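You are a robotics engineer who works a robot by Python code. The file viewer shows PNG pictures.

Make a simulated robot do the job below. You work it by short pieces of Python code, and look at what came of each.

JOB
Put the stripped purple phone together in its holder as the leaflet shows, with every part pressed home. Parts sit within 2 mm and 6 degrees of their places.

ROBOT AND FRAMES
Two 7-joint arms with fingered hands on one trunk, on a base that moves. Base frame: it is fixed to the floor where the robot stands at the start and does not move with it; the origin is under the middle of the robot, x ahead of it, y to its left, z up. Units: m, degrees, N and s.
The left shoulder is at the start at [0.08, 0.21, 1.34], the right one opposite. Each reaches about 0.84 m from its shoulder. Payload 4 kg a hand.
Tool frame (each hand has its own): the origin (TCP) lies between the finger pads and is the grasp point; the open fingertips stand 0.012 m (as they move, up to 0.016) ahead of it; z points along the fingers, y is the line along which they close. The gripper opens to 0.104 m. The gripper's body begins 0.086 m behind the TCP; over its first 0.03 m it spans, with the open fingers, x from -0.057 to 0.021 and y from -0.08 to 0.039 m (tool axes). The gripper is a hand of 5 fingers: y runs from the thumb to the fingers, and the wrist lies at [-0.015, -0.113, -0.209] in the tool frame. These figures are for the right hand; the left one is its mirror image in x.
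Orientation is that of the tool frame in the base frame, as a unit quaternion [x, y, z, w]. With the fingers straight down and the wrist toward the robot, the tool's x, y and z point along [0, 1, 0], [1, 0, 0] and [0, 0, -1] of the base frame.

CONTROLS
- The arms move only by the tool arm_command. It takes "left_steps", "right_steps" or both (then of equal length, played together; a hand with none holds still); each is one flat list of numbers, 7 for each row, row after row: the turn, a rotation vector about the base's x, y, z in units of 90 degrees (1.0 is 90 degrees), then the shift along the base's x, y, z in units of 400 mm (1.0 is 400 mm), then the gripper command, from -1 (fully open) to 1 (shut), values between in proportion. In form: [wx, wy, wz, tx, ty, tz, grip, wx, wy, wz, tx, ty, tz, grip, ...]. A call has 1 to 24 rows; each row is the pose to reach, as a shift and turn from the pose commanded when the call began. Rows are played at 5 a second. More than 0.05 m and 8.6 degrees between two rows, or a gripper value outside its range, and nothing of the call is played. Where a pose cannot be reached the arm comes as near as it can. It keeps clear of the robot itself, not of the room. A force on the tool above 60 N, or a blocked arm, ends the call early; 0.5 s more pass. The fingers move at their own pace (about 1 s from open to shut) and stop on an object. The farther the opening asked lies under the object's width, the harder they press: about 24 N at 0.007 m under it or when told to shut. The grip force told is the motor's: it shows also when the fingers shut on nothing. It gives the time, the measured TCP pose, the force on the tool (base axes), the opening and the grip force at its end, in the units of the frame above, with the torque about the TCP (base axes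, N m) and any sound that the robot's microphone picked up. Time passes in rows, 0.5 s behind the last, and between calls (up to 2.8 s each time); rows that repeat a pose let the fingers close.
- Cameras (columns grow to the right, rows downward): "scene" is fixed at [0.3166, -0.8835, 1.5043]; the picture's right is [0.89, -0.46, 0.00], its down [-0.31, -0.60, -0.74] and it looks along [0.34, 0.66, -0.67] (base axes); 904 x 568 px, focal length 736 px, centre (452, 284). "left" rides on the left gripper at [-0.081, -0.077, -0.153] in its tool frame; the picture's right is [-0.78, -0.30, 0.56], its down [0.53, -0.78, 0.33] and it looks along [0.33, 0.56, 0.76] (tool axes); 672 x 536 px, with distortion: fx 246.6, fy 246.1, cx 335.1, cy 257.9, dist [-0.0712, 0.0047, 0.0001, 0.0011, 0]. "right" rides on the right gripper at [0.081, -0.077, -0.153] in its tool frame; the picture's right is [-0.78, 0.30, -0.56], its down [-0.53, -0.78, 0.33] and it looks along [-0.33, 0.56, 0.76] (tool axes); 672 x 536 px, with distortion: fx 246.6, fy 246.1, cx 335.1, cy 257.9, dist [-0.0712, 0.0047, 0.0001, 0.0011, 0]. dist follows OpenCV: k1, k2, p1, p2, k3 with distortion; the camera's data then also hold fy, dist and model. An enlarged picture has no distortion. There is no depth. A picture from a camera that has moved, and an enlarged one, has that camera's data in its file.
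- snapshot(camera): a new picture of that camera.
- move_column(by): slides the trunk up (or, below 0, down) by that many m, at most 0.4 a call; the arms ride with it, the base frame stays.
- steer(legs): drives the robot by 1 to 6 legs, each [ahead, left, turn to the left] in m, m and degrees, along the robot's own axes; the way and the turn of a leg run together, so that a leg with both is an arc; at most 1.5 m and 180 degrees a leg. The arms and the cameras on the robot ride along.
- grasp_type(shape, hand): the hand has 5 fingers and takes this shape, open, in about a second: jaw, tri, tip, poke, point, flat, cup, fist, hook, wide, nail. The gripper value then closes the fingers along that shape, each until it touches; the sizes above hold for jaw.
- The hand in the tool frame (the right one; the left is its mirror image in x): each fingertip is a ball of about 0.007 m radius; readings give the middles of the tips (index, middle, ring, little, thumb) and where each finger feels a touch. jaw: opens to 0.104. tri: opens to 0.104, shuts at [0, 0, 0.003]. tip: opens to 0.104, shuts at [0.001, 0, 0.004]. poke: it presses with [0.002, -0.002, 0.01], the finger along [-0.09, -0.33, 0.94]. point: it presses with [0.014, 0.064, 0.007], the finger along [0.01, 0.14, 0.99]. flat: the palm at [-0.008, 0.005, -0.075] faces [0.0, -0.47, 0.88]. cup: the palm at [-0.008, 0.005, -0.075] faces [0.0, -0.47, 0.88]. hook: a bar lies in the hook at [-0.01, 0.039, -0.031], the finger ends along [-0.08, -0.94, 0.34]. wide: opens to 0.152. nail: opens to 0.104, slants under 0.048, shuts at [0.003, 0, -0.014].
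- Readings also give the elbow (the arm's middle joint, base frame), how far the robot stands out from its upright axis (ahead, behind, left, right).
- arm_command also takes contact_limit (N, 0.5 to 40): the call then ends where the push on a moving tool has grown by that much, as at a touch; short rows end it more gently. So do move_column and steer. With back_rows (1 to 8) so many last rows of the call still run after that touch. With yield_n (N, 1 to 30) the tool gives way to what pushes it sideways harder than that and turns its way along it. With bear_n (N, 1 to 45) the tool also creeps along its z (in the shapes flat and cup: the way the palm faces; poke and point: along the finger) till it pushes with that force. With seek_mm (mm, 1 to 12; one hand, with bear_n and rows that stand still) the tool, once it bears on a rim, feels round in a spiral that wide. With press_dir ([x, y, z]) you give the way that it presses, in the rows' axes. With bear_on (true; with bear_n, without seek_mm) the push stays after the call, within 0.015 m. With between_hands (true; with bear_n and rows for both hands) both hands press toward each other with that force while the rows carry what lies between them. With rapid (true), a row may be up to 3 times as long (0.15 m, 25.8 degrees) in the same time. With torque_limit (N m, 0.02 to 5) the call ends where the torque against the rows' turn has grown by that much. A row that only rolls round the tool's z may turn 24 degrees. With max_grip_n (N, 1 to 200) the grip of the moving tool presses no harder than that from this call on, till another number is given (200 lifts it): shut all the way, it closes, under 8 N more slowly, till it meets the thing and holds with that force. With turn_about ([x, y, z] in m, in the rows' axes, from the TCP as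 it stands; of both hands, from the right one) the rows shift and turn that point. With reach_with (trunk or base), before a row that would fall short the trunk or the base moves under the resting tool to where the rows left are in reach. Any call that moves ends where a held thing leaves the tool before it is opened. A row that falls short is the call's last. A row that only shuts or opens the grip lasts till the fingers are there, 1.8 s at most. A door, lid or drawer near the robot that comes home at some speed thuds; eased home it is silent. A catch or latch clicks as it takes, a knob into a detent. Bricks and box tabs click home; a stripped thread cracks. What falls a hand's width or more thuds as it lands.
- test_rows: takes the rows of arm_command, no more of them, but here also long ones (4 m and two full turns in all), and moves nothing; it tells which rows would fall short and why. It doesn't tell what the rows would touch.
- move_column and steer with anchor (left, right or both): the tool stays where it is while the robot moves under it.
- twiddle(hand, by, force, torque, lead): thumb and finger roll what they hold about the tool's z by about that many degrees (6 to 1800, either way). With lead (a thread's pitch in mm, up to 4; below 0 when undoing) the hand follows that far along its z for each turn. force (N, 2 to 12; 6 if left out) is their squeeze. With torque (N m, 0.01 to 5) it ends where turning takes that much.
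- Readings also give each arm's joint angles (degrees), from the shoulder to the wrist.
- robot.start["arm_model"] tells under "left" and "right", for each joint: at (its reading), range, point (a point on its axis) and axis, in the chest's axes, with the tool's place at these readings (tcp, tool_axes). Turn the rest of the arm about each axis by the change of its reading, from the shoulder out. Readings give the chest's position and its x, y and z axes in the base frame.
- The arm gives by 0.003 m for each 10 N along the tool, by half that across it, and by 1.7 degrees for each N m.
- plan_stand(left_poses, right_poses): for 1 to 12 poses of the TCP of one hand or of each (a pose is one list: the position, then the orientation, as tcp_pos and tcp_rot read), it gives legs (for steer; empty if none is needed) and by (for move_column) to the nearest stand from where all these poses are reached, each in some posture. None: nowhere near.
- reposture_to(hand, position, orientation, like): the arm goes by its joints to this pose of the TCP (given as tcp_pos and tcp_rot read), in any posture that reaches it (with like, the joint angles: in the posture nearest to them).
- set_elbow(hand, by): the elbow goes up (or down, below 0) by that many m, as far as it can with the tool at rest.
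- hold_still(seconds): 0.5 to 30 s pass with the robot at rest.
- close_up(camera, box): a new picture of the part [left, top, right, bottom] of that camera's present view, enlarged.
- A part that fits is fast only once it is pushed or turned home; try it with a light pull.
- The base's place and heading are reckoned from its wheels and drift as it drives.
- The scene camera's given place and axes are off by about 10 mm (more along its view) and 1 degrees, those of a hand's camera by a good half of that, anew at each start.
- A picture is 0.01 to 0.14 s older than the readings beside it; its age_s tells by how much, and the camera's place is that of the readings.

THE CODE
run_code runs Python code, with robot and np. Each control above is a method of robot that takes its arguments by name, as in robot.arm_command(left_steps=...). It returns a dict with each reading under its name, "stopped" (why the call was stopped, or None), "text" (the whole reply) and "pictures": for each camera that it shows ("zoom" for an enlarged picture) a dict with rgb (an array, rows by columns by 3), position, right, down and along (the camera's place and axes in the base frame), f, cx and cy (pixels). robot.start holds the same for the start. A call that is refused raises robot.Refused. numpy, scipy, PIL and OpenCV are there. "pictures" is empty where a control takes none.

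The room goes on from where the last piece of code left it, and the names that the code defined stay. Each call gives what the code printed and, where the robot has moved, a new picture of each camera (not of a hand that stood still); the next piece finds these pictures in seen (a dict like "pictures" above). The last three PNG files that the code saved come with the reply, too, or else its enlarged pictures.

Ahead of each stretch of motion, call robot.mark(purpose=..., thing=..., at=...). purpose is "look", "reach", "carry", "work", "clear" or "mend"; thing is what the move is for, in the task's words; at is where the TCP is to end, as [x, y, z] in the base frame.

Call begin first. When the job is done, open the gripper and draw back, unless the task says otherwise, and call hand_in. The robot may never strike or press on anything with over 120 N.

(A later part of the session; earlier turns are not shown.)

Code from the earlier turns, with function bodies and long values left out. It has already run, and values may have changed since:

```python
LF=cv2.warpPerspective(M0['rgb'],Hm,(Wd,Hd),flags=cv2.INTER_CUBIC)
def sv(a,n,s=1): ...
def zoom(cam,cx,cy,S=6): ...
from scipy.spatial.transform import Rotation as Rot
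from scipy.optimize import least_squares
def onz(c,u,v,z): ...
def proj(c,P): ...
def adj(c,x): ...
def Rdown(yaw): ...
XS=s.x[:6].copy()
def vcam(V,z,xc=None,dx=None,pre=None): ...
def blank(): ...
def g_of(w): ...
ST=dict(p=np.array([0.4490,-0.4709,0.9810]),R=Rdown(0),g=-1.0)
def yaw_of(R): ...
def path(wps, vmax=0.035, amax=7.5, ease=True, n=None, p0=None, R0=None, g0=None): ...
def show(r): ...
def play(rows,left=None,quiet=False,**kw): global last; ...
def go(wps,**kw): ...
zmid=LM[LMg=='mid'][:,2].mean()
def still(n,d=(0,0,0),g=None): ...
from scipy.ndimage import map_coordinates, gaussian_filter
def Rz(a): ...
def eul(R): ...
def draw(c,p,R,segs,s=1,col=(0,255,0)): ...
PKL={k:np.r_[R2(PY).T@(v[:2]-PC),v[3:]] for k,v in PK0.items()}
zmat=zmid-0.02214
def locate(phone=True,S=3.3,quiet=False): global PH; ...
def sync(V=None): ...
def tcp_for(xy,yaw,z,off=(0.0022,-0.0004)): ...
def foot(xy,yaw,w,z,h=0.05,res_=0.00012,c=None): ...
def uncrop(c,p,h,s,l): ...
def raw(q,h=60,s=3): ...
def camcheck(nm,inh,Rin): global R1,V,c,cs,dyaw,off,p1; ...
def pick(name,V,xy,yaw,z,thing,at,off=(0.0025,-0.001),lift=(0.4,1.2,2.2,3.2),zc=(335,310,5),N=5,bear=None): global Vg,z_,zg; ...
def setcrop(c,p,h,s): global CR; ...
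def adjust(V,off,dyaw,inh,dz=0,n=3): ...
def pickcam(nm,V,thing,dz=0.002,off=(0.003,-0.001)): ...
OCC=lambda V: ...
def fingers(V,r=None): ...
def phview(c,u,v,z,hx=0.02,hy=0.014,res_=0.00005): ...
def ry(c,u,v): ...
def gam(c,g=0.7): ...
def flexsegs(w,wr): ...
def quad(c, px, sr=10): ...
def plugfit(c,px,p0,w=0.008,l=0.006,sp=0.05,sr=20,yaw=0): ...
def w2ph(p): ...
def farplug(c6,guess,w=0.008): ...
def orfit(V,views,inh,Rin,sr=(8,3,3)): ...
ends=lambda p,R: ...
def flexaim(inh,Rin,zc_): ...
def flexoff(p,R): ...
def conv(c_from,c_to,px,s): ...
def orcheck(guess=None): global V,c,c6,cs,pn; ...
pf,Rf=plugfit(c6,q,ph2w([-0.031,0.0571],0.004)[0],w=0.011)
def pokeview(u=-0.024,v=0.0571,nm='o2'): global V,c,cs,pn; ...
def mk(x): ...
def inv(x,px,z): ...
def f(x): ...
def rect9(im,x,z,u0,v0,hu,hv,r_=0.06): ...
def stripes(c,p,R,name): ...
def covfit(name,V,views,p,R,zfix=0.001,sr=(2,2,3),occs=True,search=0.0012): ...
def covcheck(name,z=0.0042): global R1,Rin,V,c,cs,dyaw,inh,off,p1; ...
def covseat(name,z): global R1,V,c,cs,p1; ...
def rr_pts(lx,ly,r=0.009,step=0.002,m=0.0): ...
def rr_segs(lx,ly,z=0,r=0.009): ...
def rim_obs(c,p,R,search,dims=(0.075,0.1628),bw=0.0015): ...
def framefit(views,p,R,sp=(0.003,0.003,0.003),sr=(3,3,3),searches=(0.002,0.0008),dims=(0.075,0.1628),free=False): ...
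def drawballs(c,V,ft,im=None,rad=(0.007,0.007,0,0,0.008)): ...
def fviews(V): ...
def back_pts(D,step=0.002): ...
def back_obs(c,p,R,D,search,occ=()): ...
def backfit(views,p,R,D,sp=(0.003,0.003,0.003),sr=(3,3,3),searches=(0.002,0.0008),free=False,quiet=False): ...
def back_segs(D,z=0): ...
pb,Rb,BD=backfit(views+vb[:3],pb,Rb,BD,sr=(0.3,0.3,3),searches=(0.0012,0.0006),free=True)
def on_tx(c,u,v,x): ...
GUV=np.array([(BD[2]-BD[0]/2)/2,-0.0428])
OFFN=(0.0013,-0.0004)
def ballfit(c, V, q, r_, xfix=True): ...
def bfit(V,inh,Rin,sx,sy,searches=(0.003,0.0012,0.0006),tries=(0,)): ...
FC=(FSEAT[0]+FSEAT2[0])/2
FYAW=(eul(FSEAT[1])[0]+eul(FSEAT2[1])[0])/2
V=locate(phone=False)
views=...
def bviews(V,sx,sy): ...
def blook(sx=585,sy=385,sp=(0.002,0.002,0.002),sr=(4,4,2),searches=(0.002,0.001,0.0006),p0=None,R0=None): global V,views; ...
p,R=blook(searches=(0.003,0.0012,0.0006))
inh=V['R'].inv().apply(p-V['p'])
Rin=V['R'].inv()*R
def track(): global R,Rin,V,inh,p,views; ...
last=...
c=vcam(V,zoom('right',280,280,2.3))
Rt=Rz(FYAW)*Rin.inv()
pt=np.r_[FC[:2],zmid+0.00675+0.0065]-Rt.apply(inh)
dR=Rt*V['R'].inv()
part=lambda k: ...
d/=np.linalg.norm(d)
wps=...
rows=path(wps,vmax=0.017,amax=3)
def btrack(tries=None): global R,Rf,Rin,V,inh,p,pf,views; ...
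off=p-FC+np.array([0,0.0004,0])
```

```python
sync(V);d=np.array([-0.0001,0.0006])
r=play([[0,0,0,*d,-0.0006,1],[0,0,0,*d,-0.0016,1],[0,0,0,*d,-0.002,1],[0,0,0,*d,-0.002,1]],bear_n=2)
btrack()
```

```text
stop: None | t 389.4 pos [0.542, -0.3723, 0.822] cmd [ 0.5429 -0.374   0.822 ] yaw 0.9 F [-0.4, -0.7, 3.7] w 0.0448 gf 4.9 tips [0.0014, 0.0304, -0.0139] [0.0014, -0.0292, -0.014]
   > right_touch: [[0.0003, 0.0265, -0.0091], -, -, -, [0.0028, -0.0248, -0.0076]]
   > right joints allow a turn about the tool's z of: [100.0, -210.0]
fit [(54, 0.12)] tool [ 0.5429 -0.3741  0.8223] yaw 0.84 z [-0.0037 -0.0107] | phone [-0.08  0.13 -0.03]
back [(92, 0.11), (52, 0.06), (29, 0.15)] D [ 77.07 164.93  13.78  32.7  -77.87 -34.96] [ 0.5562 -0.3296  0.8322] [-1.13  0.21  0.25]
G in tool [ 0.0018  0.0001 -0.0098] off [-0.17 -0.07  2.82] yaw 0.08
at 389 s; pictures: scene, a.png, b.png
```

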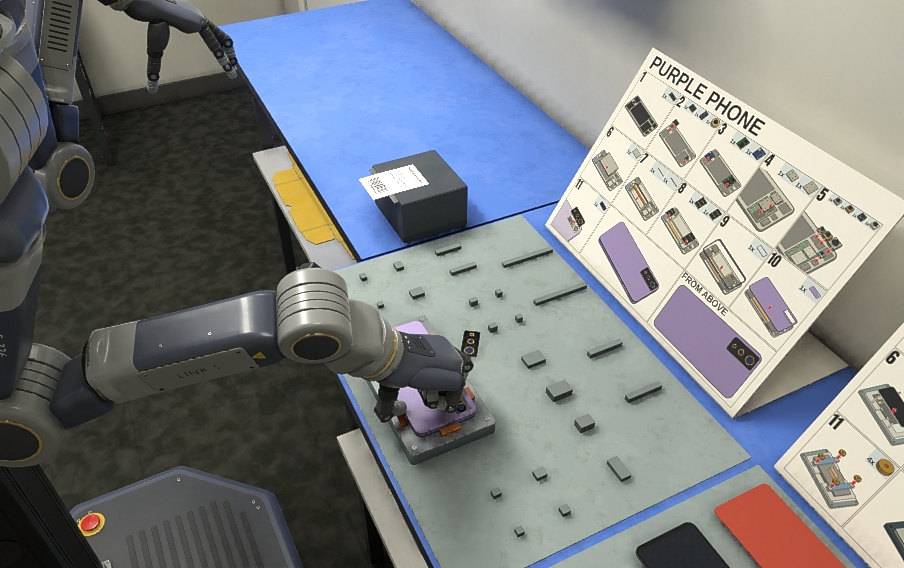

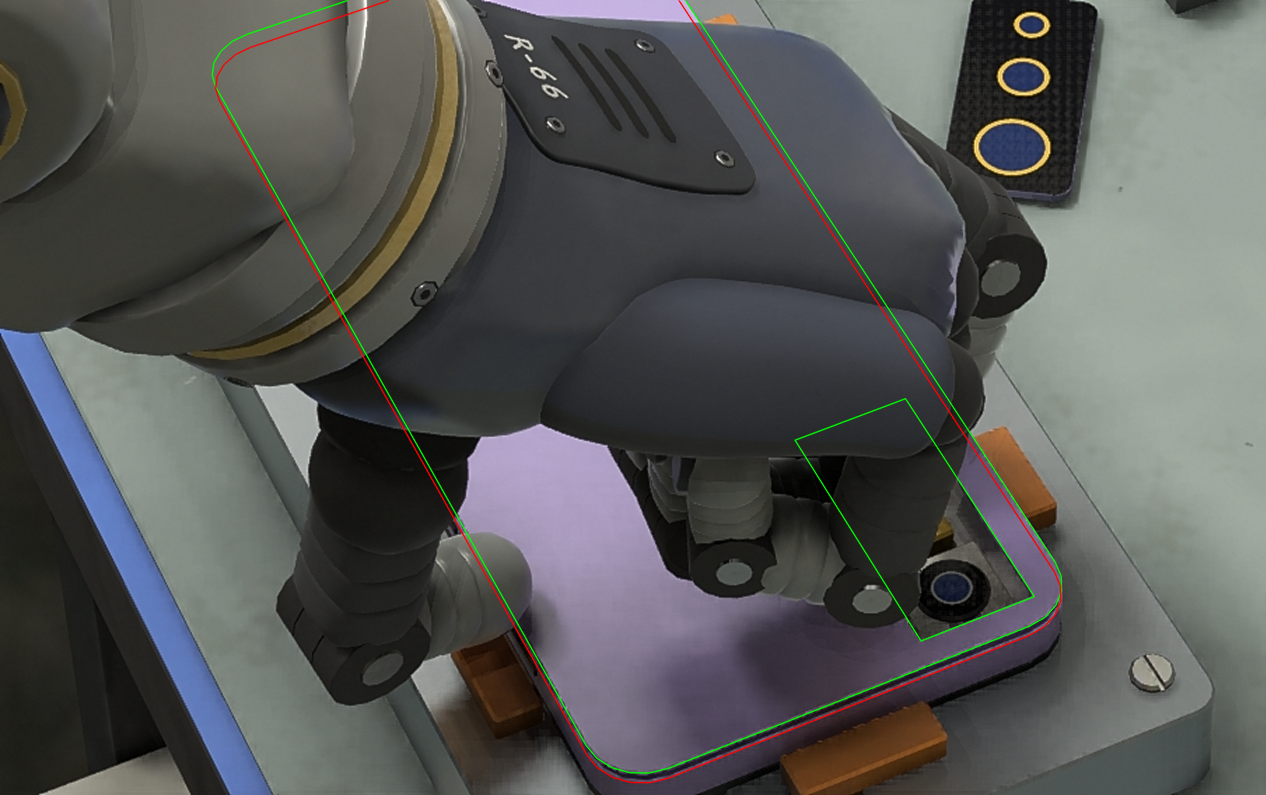

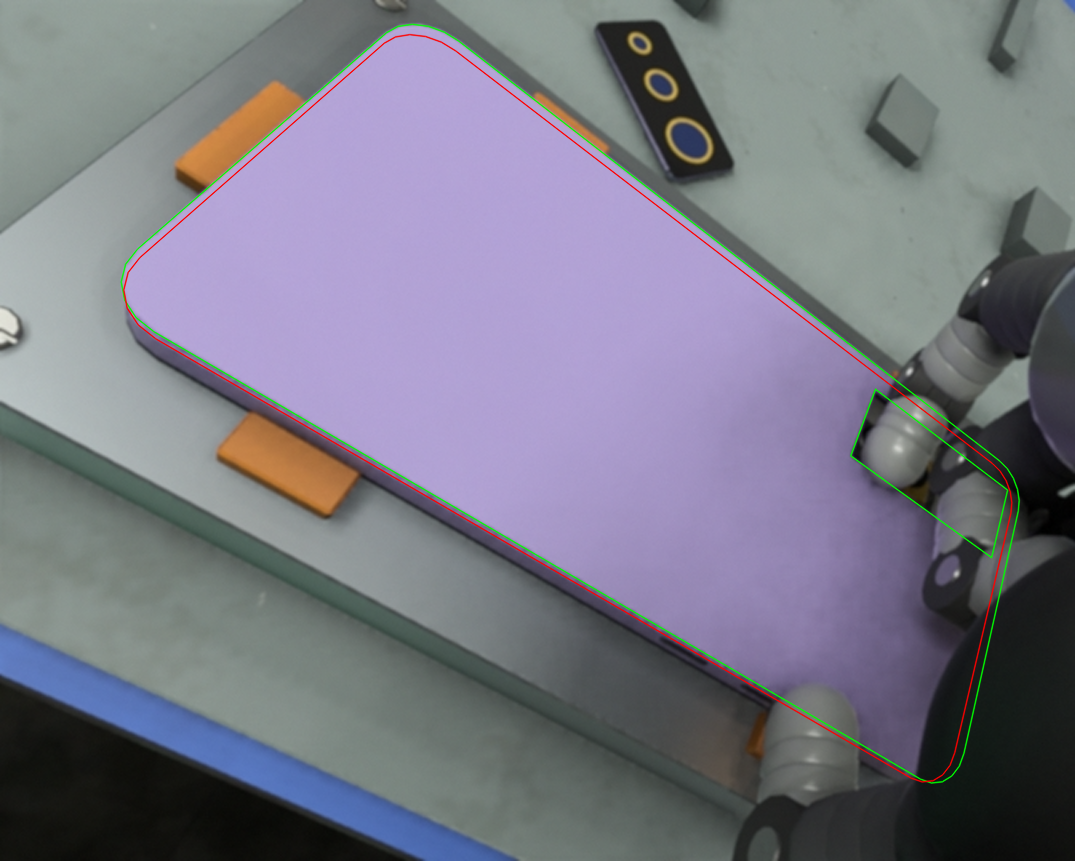

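```python
sync(V);ST['p'][2]-=0.0015
robot.mark(purpose='clear',thing='back',at=[float(V['p'][0]),float(V['p'][1]),0.831])
g1=g_of(0.0508);ga=g_of(0.0478)
r=play([[0,0,0,0,0,0.0008,ga],[0,0,0,0,0,0.0012,ga],[0,0,0,0,0,0.0028,g_of(0.0512)],[0,0,0,0,0,0.0034,g_of(0.0512)]],max_grip_n=200)
BP,BR=p.copy(),R
def bseen():
    global V,views,p,R
    V=locate(phone=False);views=bviews(V,420,383)
    p,R,_=backfit(views,BP,BR,BD,searches=(0.0025,0.001,0.0006),sp=(0.002,0.002,0.002),sr=(2,2,2))
    ft=np.array(last['right_fingertips'])
    print('off',np.round((p-FC)*1000,2),'yaw',round(eul(R)[0]-FYAW,2),'tips in plate',[np.round(R.inv().apply(V['p']+V['R'].apply(ft[i])-p)*1000,1) for i in(0,4)])
    im=draw(views[3],p,R,back_segs(BD),1.4);sv(draw(views[3],FC,Rz(FYAW),rr_segs(0.0769,0.1648),im,(255,0,0)),'a.png')
    c=vcam(V,zoom('right',265,265,2.4));im=draw(c,p,R,back_segs(BD),1.6);sv(draw(c,FC,Rz(FYAW),rr_segs(0.0769,0.1648),im,(255,0,0)),'b.png')
bseen()
```

```text
stop: None | t 390.7 pos [0.5417, -0.3741, 0.8257] cmd [ 0.5429 -0.3741  0.8242] yaw 0.9 F [-1.5, 1.4, 3.3] w 0.0515 gf 0.0 tips [0.0003, 0.0334, -0.0099] [0.0002, -0.0333, -0.0141]
   > right_touch: [[0.0028, 0.0333, -0.0038], -, -, -, -]
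   > right joints allow a turn about the tool's z of: [100.0, -210.0]
fit [(62, 0.21)] tool [ 0.5422 -0.3734  0.8256] yaw 0.91 z [-0.0022 -0.0099] | phone [-0.08  0.13 -0.03]
back [(93, 0.17), (58, 0.16), (38, 0.28), (46, 0.96)] D [ 77.07 164.93  13.78  32.7  -77.87 -34.96] [ 0.5559 -0.3297  0.8321] [-0.83  0.41  0.2 ]
off [-0.5  -0.2   2.66] yaw 0.38 tips in plate [array([ 20.3, -42.4,   3.6]), array([-46.4, -44.5,   7.5])]
at 391 s; pictures: scene, right, a.png, b.png
```

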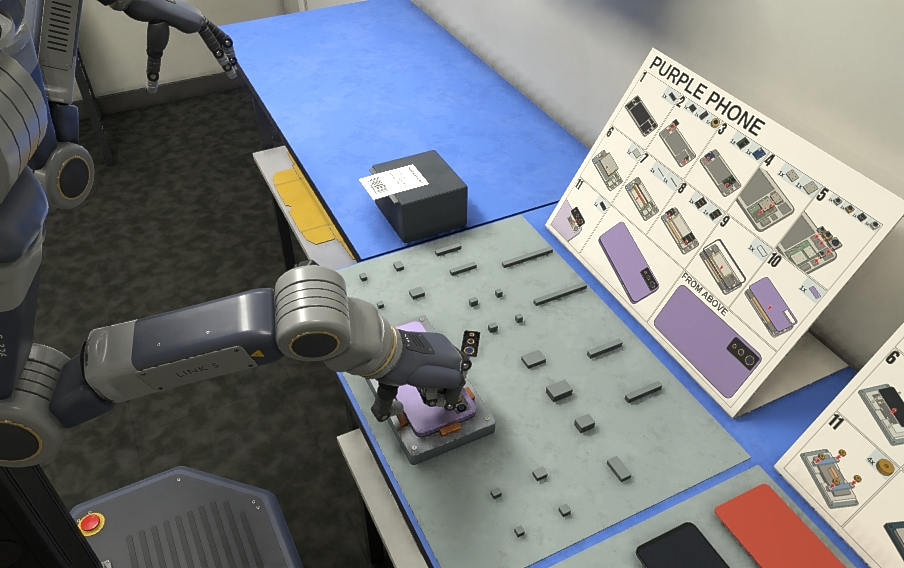

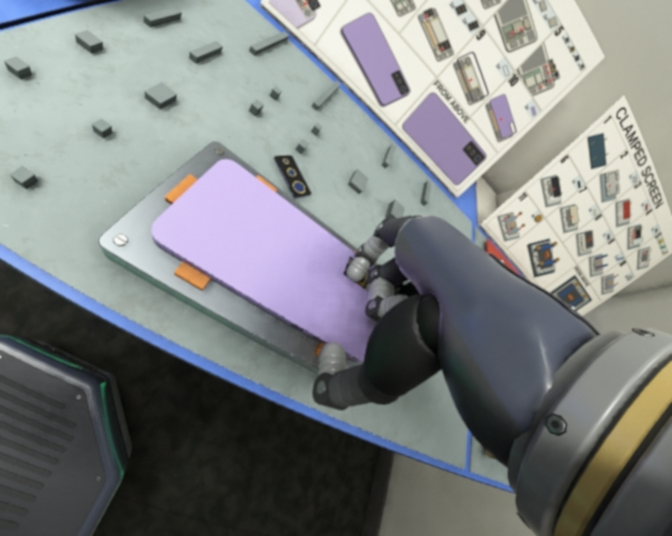

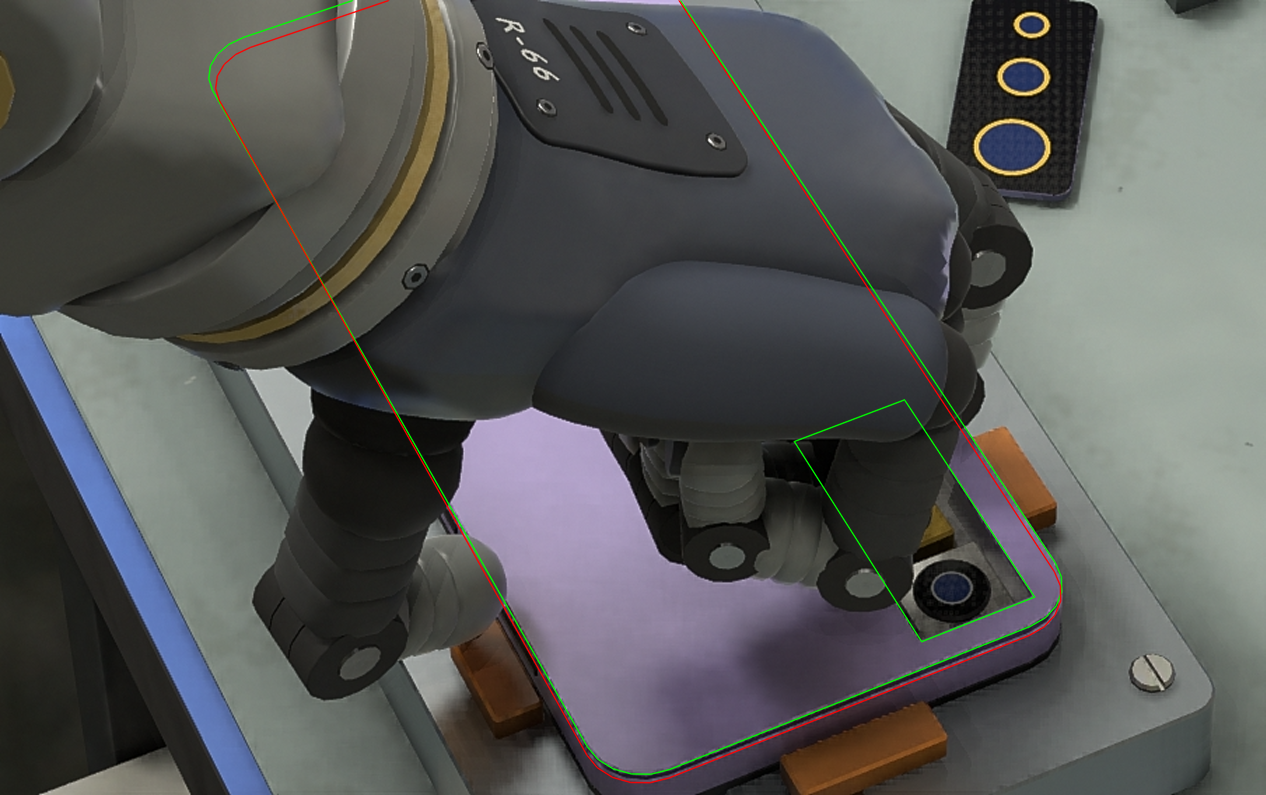

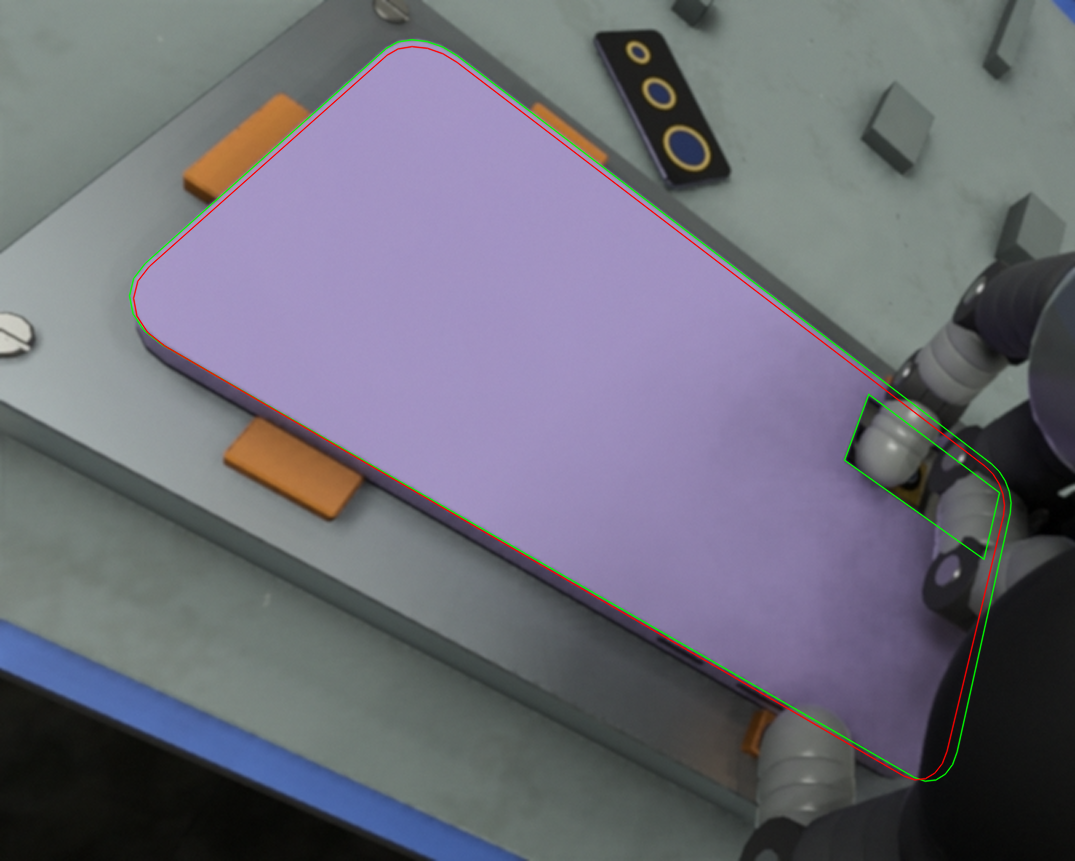

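```python
BP,BR=p.copy(),R
sync(V);ST['p'][2]-=0.0013;ST['p'][:2]=[0.5429,-0.3741]
tp=tcp_for(BP[:2],yaw_of(V['R']),0.8285,OFFN);print(tp)
robot.mark(purpose='reach',thing='back',at=[float(tp[0]),float(tp[1]),0.825])
g2=g_of(0.044)
r=go([(np.r_[ST['p'][:2],0.8345],None,None),(np.r_[ST['p'][:2]+(tp[:2]-ST['p'][:2])*0.25,0.837],None,None),(np.r_[tp[:2]-[0,0.006],0.834],None,g2),(tp,None,g2)],vmax=0.011)
bseen()
```

```text
[ 0.5563 -0.331   0.8285]
stop: None | t 392.5 pos [0.5561, -0.3294, 0.8285] cmd [ 0.5563 -0.331   0.8285] yaw 1.0 F [0.3, 0.2, -0.8] w 0.044 gf 0.1 tips [0.0016, 0.0293, -0.0135] [0.0008, -0.03, -0.0151]
   > right joints allow a turn about the tool's z of: [90.0, -210.0]
fit [(48, 0.16)] tool [ 0.5569 -0.3303  0.8282] yaw 0.86 z [-0.0064 -0.0117] | phone [-0.08  0.13 -0.03]
back [(42, 0.24), (58, 0.2), (18, 0.26), (115, 0.67)] D [ 77.07 164.93  13.78  32.7  -77.87 -34.96] [ 0.5561 -0.3296  0.8317] [-0.93  0.13  0.16]
off [-0.3  -0.01  2.32] yaw 0.28 tips in plate [array([30.1,  1.9,  9.8]), array([-29.1,  -0.7,  11.7])]
at 393 s; pictures: scene, right, a.png, b.png
```

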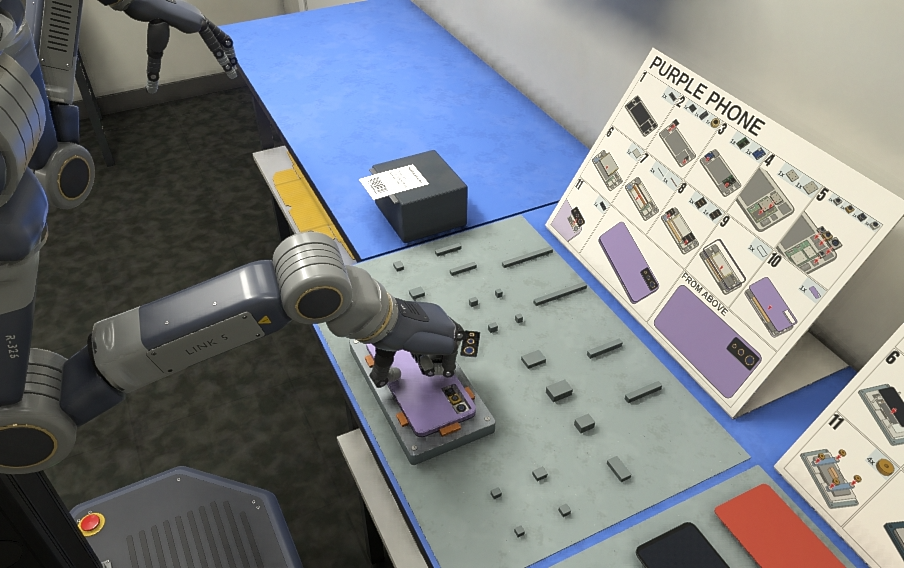

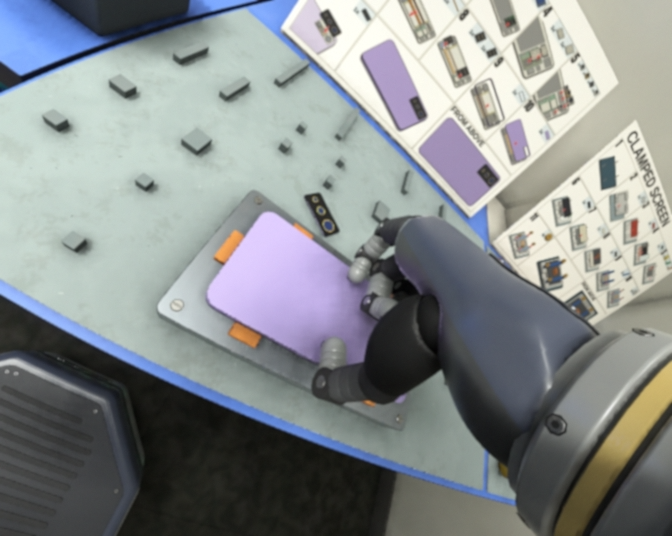

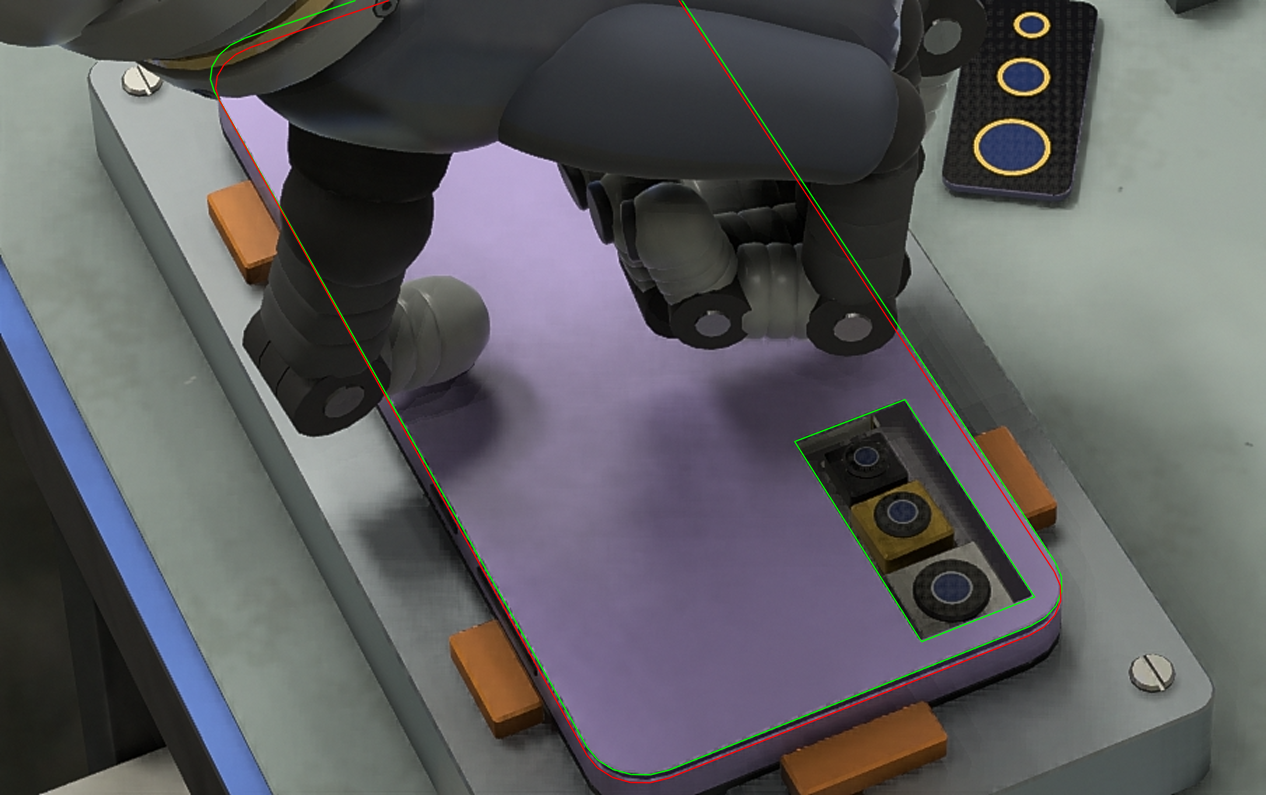

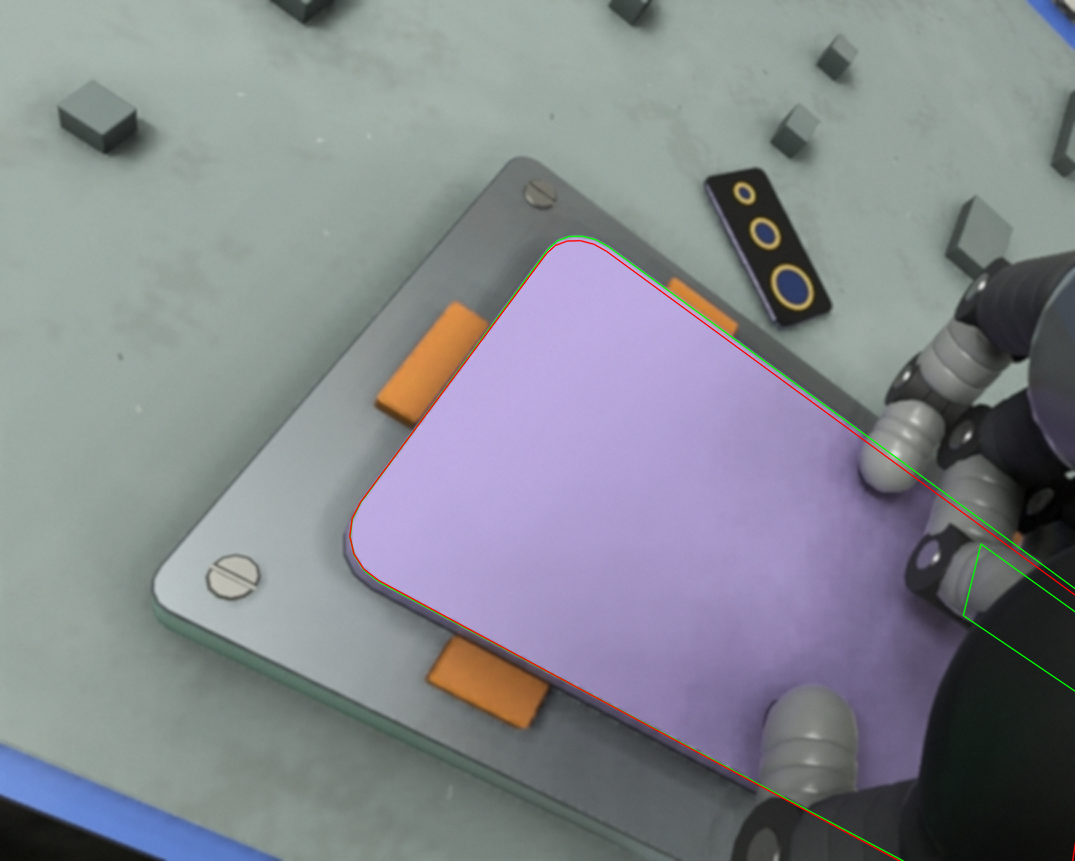

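```python
BP,BR=p.copy(),R
sync(V)
robot.mark(purpose='work',thing='back',at=[float(V['p'][0]),float(V['p'][1]),0.8235])
r=play([[0,0,0,0,0,-0.002,ST['g']]]+still(8,(0,0,-0.004)),bear_n=16,press_dir=[0,0,-1])
bseen()
```

```text
stop: None | t 394.8 pos [0.5577, -0.3288, 0.8231] cmd [ 0.5569 -0.3303  0.8231] yaw 0.7 F [-1.5, -0.5, 16.8] w 0.0434 gf 0.0 tips [0.0011, 0.0283, -0.0141] [0.0008, -0.03, -0.0151]
   > right_mean force: [-2.07, 0.09, 16.77]
   > right_touch: [[0.0051, 0.0247, -0.0079], -, -, -, [-0.0012, -0.025, -0.0075]]
   > right joints allow a turn about the tool's z of: [100.0, -210.0]
   > heard: snap
fit [(48, 0.2)] tool [ 0.558  -0.3302  0.8232] yaw 0.61 z [ 0.0063 -0.0121] | phone [-0.08  0.13 -0.03]
back [(42, 0.34), (53, 0.26), (16, 0.24), (114, 0.6)] D [ 77.07 164.93  13.78  32.7  -77.87 -34.96] [ 0.5565 -0.3295  0.8304] [-0.91  0.14  0.07]
off [0.12 0.03 0.94] yaw 0.3 tips in plate [array([29.6,  1.4,  7.2]), array([-28.7,  -0.4,   7.7])]
at 395 s; pictures: scene, right, a.png, b.png
```

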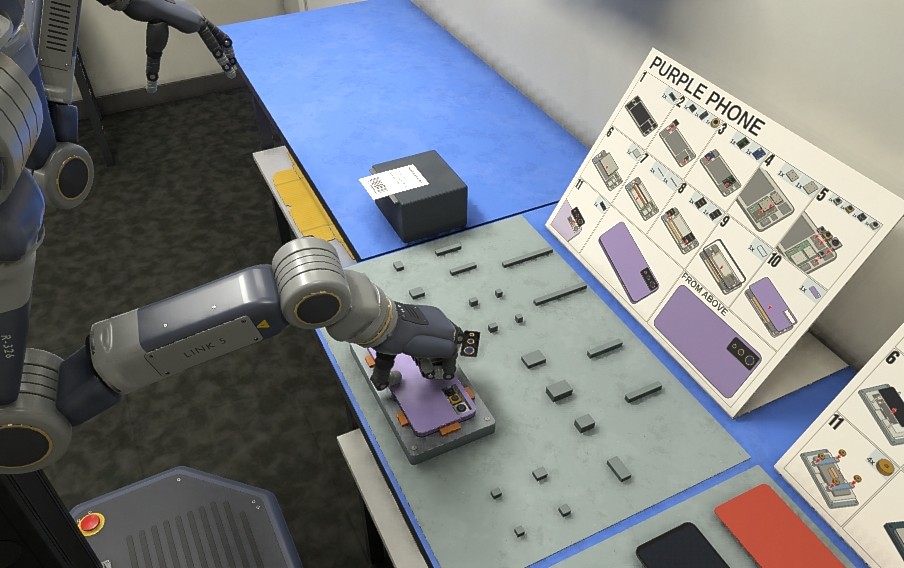

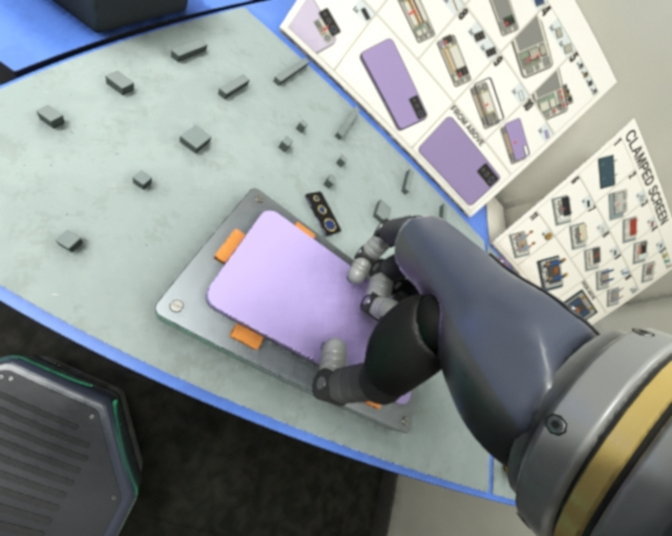

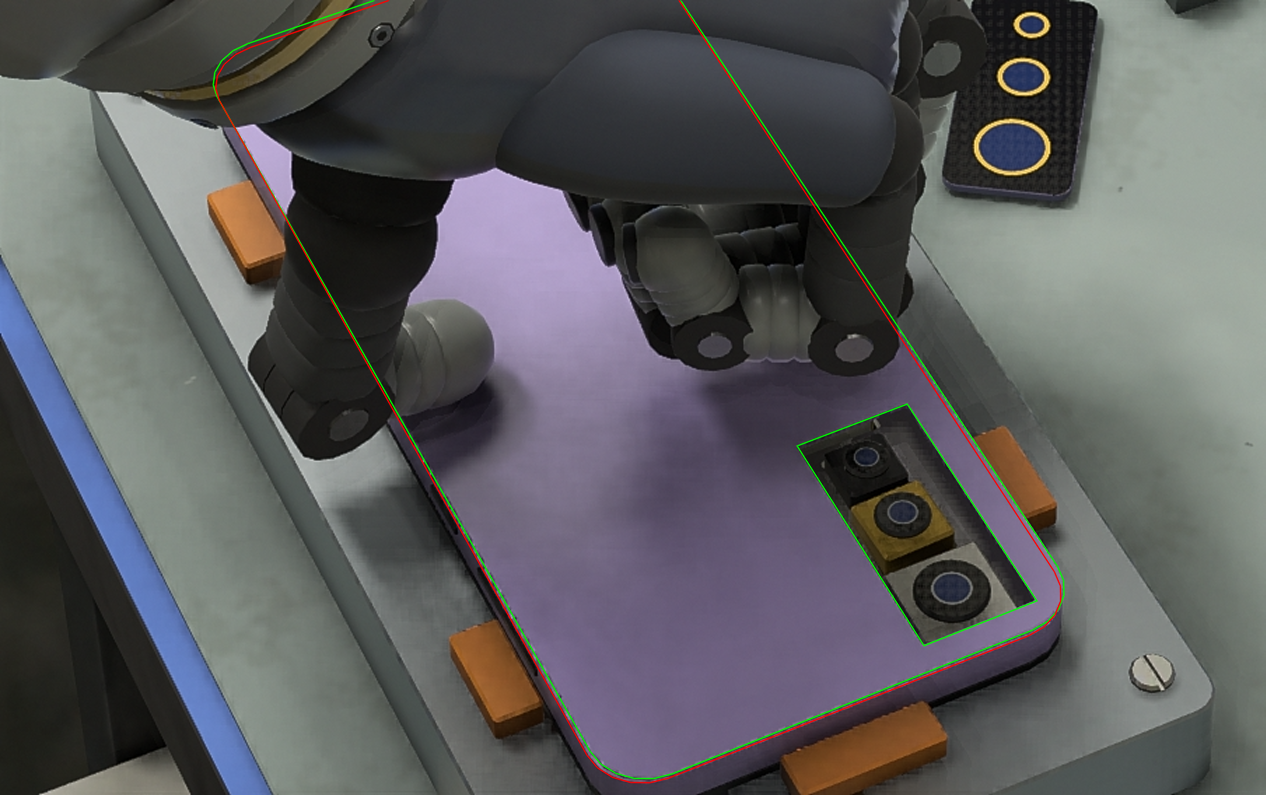

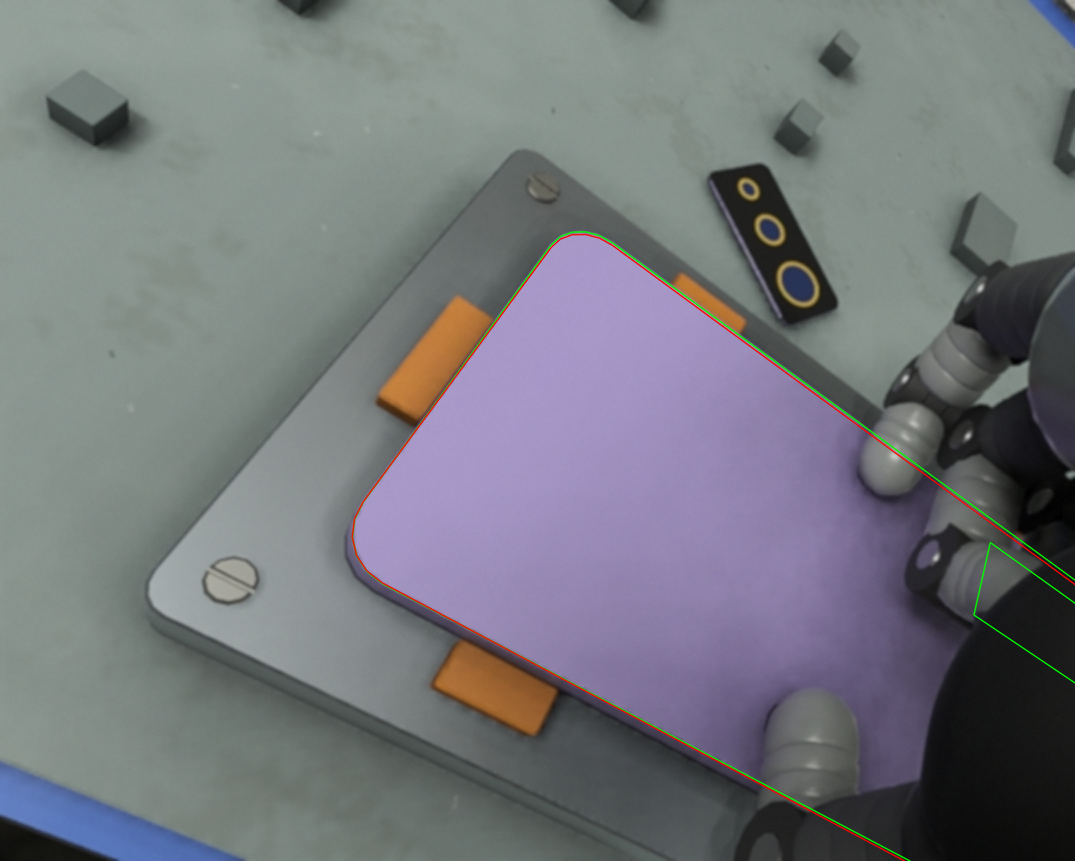

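```python
BSEAT=(p.copy(),R)
cs=adj(zoom('scene',471,344,16),XS);ch=vcam(V,zoom('right',323,212,9))
sv(gam(cs,0.6)['rgb'],'a.png',1.4);sv(gam(ch,0.6)['rgb'],'b.png',1.5)
sv(LF[1330:1850,2400:2950],'c.png',2)
```

```text
at 395 s; pictures: a.png, b.png, c.png
```

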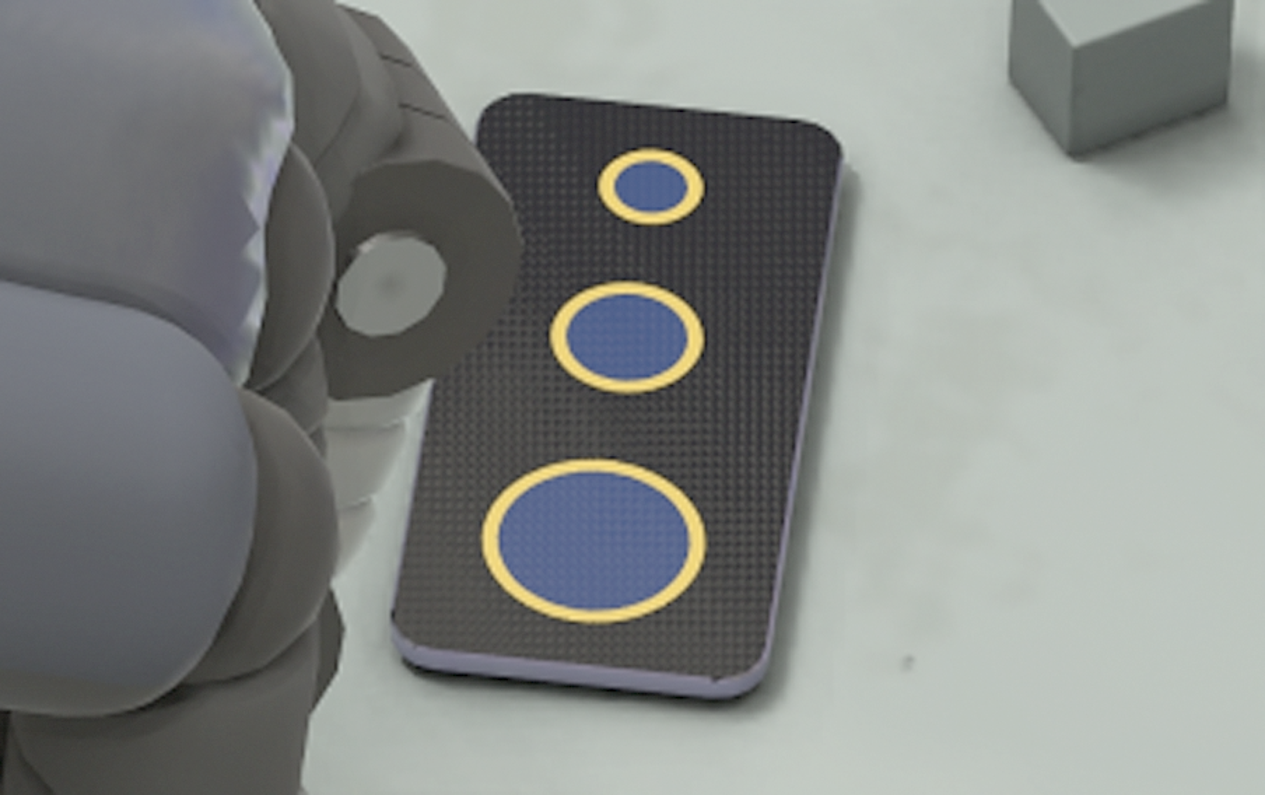

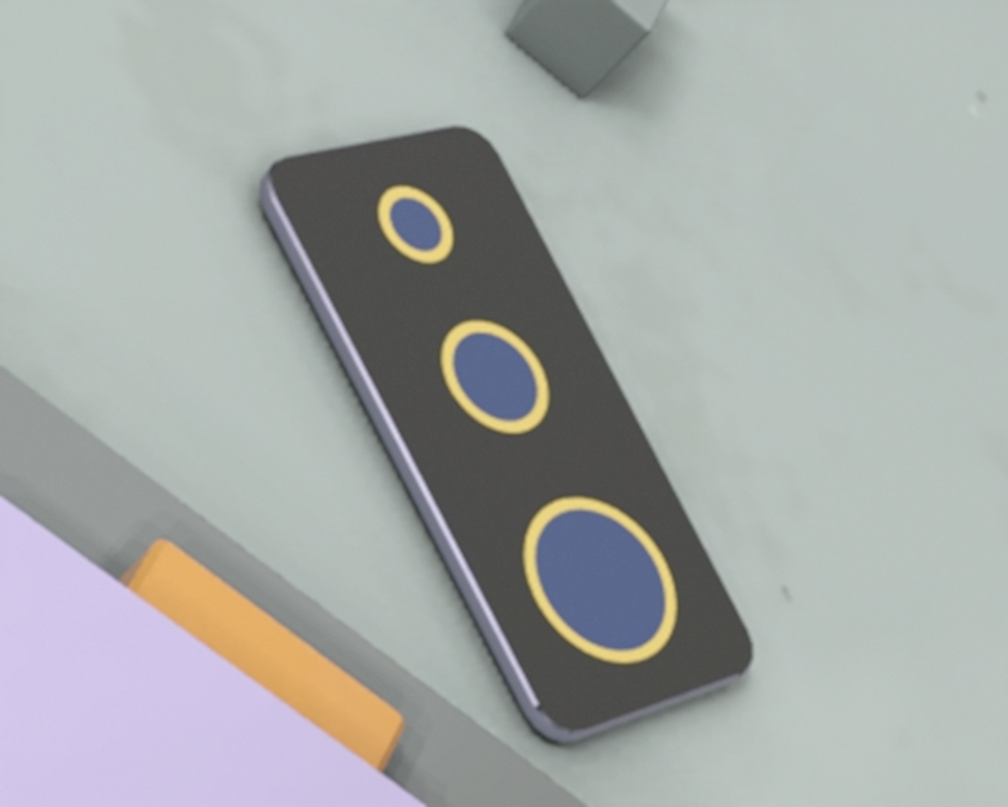

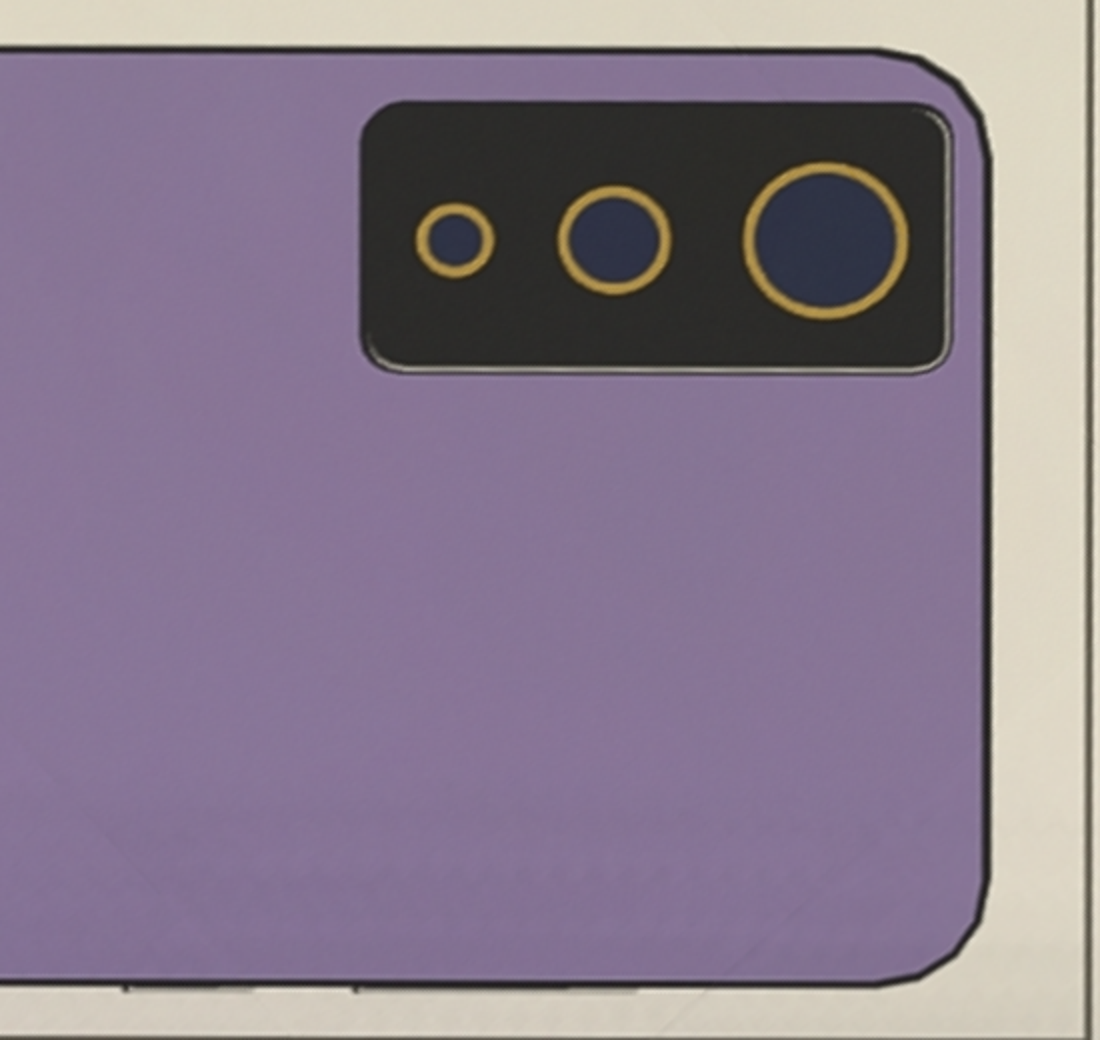

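```python
RING=np.array([[0.0157,0.0027],[0.0033,0.00405],[-0.0133,0.00605]])   # (v, mid radius)
def ring_obs(c,p,R,RG,search):
    out=[];H,Wd=c['rgb'].shape[:2];Y=c['rgb'].astype(np.float32);Y=(Y[...,0]+Y[...,1])/2-Y[...,2]
    ds=np.arange(-search,search+1e-9,0.00004)
    for k,(v_,r_) in enumerate(RG):
        for a in np.linspace(0,2*np.pi,int(r_*9000),endpoint=False):
            n=np.array([np.cos(a),np.sin(a),0]);q=proj(c,p+R.apply(np.array([0,v_,0])+(r_+ds)[:,None]*n))
            if q.min()<3 or q[:,0].max()>Wd-3 or q[:,1].max()>H-3: continue
            y=map_coordinates(Y,q.T[::-1],order=1);m=np.argmax(y)
            if y[m]<25 or y[0]>0.4*y[m] or y[-1]>0.4*y[m]: continue
            w=np.clip(y-0.5*y[m],0,None);out.append((k,n,(q*w[:,None]).sum(0)/w.sum()))
    return out
def glassfit(views,p,R,RG=None,sp=(0.002,0.002,0.002),sr=(3,3,4),searches=(0.002,0.001),free=False):
    RG0=np.array(RING if RG is None else RG);x=np.zeros(11);p0,R0=p,R
    RGx=lambda x:RG0+np.c_[[x[6],0,x[7]],x[8:11]]
    for srch in searches:
        O=[ring_obs(c,p,R,RGx(x),srch) for c in views]
        def f(x,split=False):
            pp=p0+x[:3];RR=R0*Rot.from_rotvec(x[3:6]);G_=RGx(x);r=[]
            for c,o in zip(views,O):
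                if not o: r.append(np.zeros(0));continue
                K,N,U=[np.array([a[i] for a in o]) for i in range(3)];P=np.c_[0*K,G_[K,0],0*K]+G_[K,1][:,None]*N;T=np.c_[-N[:,1],N[:,0],N[:,2]]
                W=pp+RR.apply(P);A=proj(c,W);t=proj(c,W+RR.apply(T)*1e-4)-A;t/=np.linalg.norm(t,axis=1)[:,None];s=c['f']/((W-c['position'])@c['along'])
                r.append(((U-A)[:,0]*t[:,1]-(U-A)[:,1]*t[:,0])/s/0.0001)
            return r if split else np.concatenate(r+[x[:3]/sp,x[3:6]/np.radians(sr),x[6:]/(0.002 if free else 1e-6)])
        s=least_squares(f,x,loss='cauchy',x_scale=[1e-4]*3+[1e-3]*3+[1e-4]*5);x=s.x;p=p0+x[:3];R=R0*Rot.from_rotvec(x[3:6])
    print('glass',[(len(r),round(float(np.median(abs(r))),2)) for r in f(x,True) if len(r)],np.round(p,5),eul(R),np.round(RGx(x)*1000,2).tolist() if free else '')
    return p,R,RGx(x)
zg_=zmat+0.00256
Q=np.array([onz(cs,q[0]/1.4,q[1]/1.4,zg_) for q in((651,187),(627,337),(594,541))]);e=Q[0]-Q[2];yw=np.degrees(np.arctan2(-e[0],e[1]));print(Q,yw)
pg=Q[1]-Rz(yw).apply([0,0.0033,0])
pg,Rg,RING=glassfit([cs,ch],pg,Rz(yw),sr=(0.02,0.02,3),free=True,sp=(0.002,0.002,0.0005));print(pg[2]-zmat)
E=np.array([onz(cs,q[0]/1.4,q[1]/1.4,pg[2]) for q in((660,103),(560,661),(418,470),(803,420))]);print(np.round(Rg.inv().apply(E-pg)*1000,2))
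E=np.array([onz(ch,q[0]/1.5,q[1]/1.5,pg[2]) for q in((370,141),(660,703),(405,440),(620,400))]);print(np.round(Rg.inv().apply(E-pg)*1000,2))
print({k:np.round(v*1000,1).tolist() for k,v in PKL.items() if 'cam' in k.lower() or k in('big','gold','black')})
sv(foot(pg[:2],eul(Rg)[0],0.026,zmat+0.003,h=0.06),'a.png')
```

```text
[[ 0.6574 -0.2807  0.8052]
 [ 0.6502 -0.2908  0.8052]
 [ 0.6407 -0.3043  0.8052]] -35.21705441807082
glass [(113, 0.17), (113, 0.17)] [ 0.6483 -0.2935  0.8052] [-35.26   0.    -0.  ] [[15.75, 2.62], [3.3, 4.02], [-13.17, 6.02]]
0.0025503571241356493
[[ -0.24  22.72   0.  ]
 [ -0.77 -22.83  -0.  ]
 [-10.73  -8.99  -0.  ]
 [ 10.98  -1.96  -0.  ]]
[[ -0.21  22.56   0.  ]
 [ -0.48 -23.1   -0.  ]
 [-10.45   0.43   0.  ]
 [ 10.09  -0.89  -0.  ]]
{'camS': [23.0, -40.4, 10.6, 10.5], 'camG': [23.0, -52.9, 12.6, 12.6], 'camB': [23.0, -69.4, 16.6, 16.5], 'camW': [-1.0, -72.7, 9.6, 9.6]}
at 395 s; pictures: a.png
```

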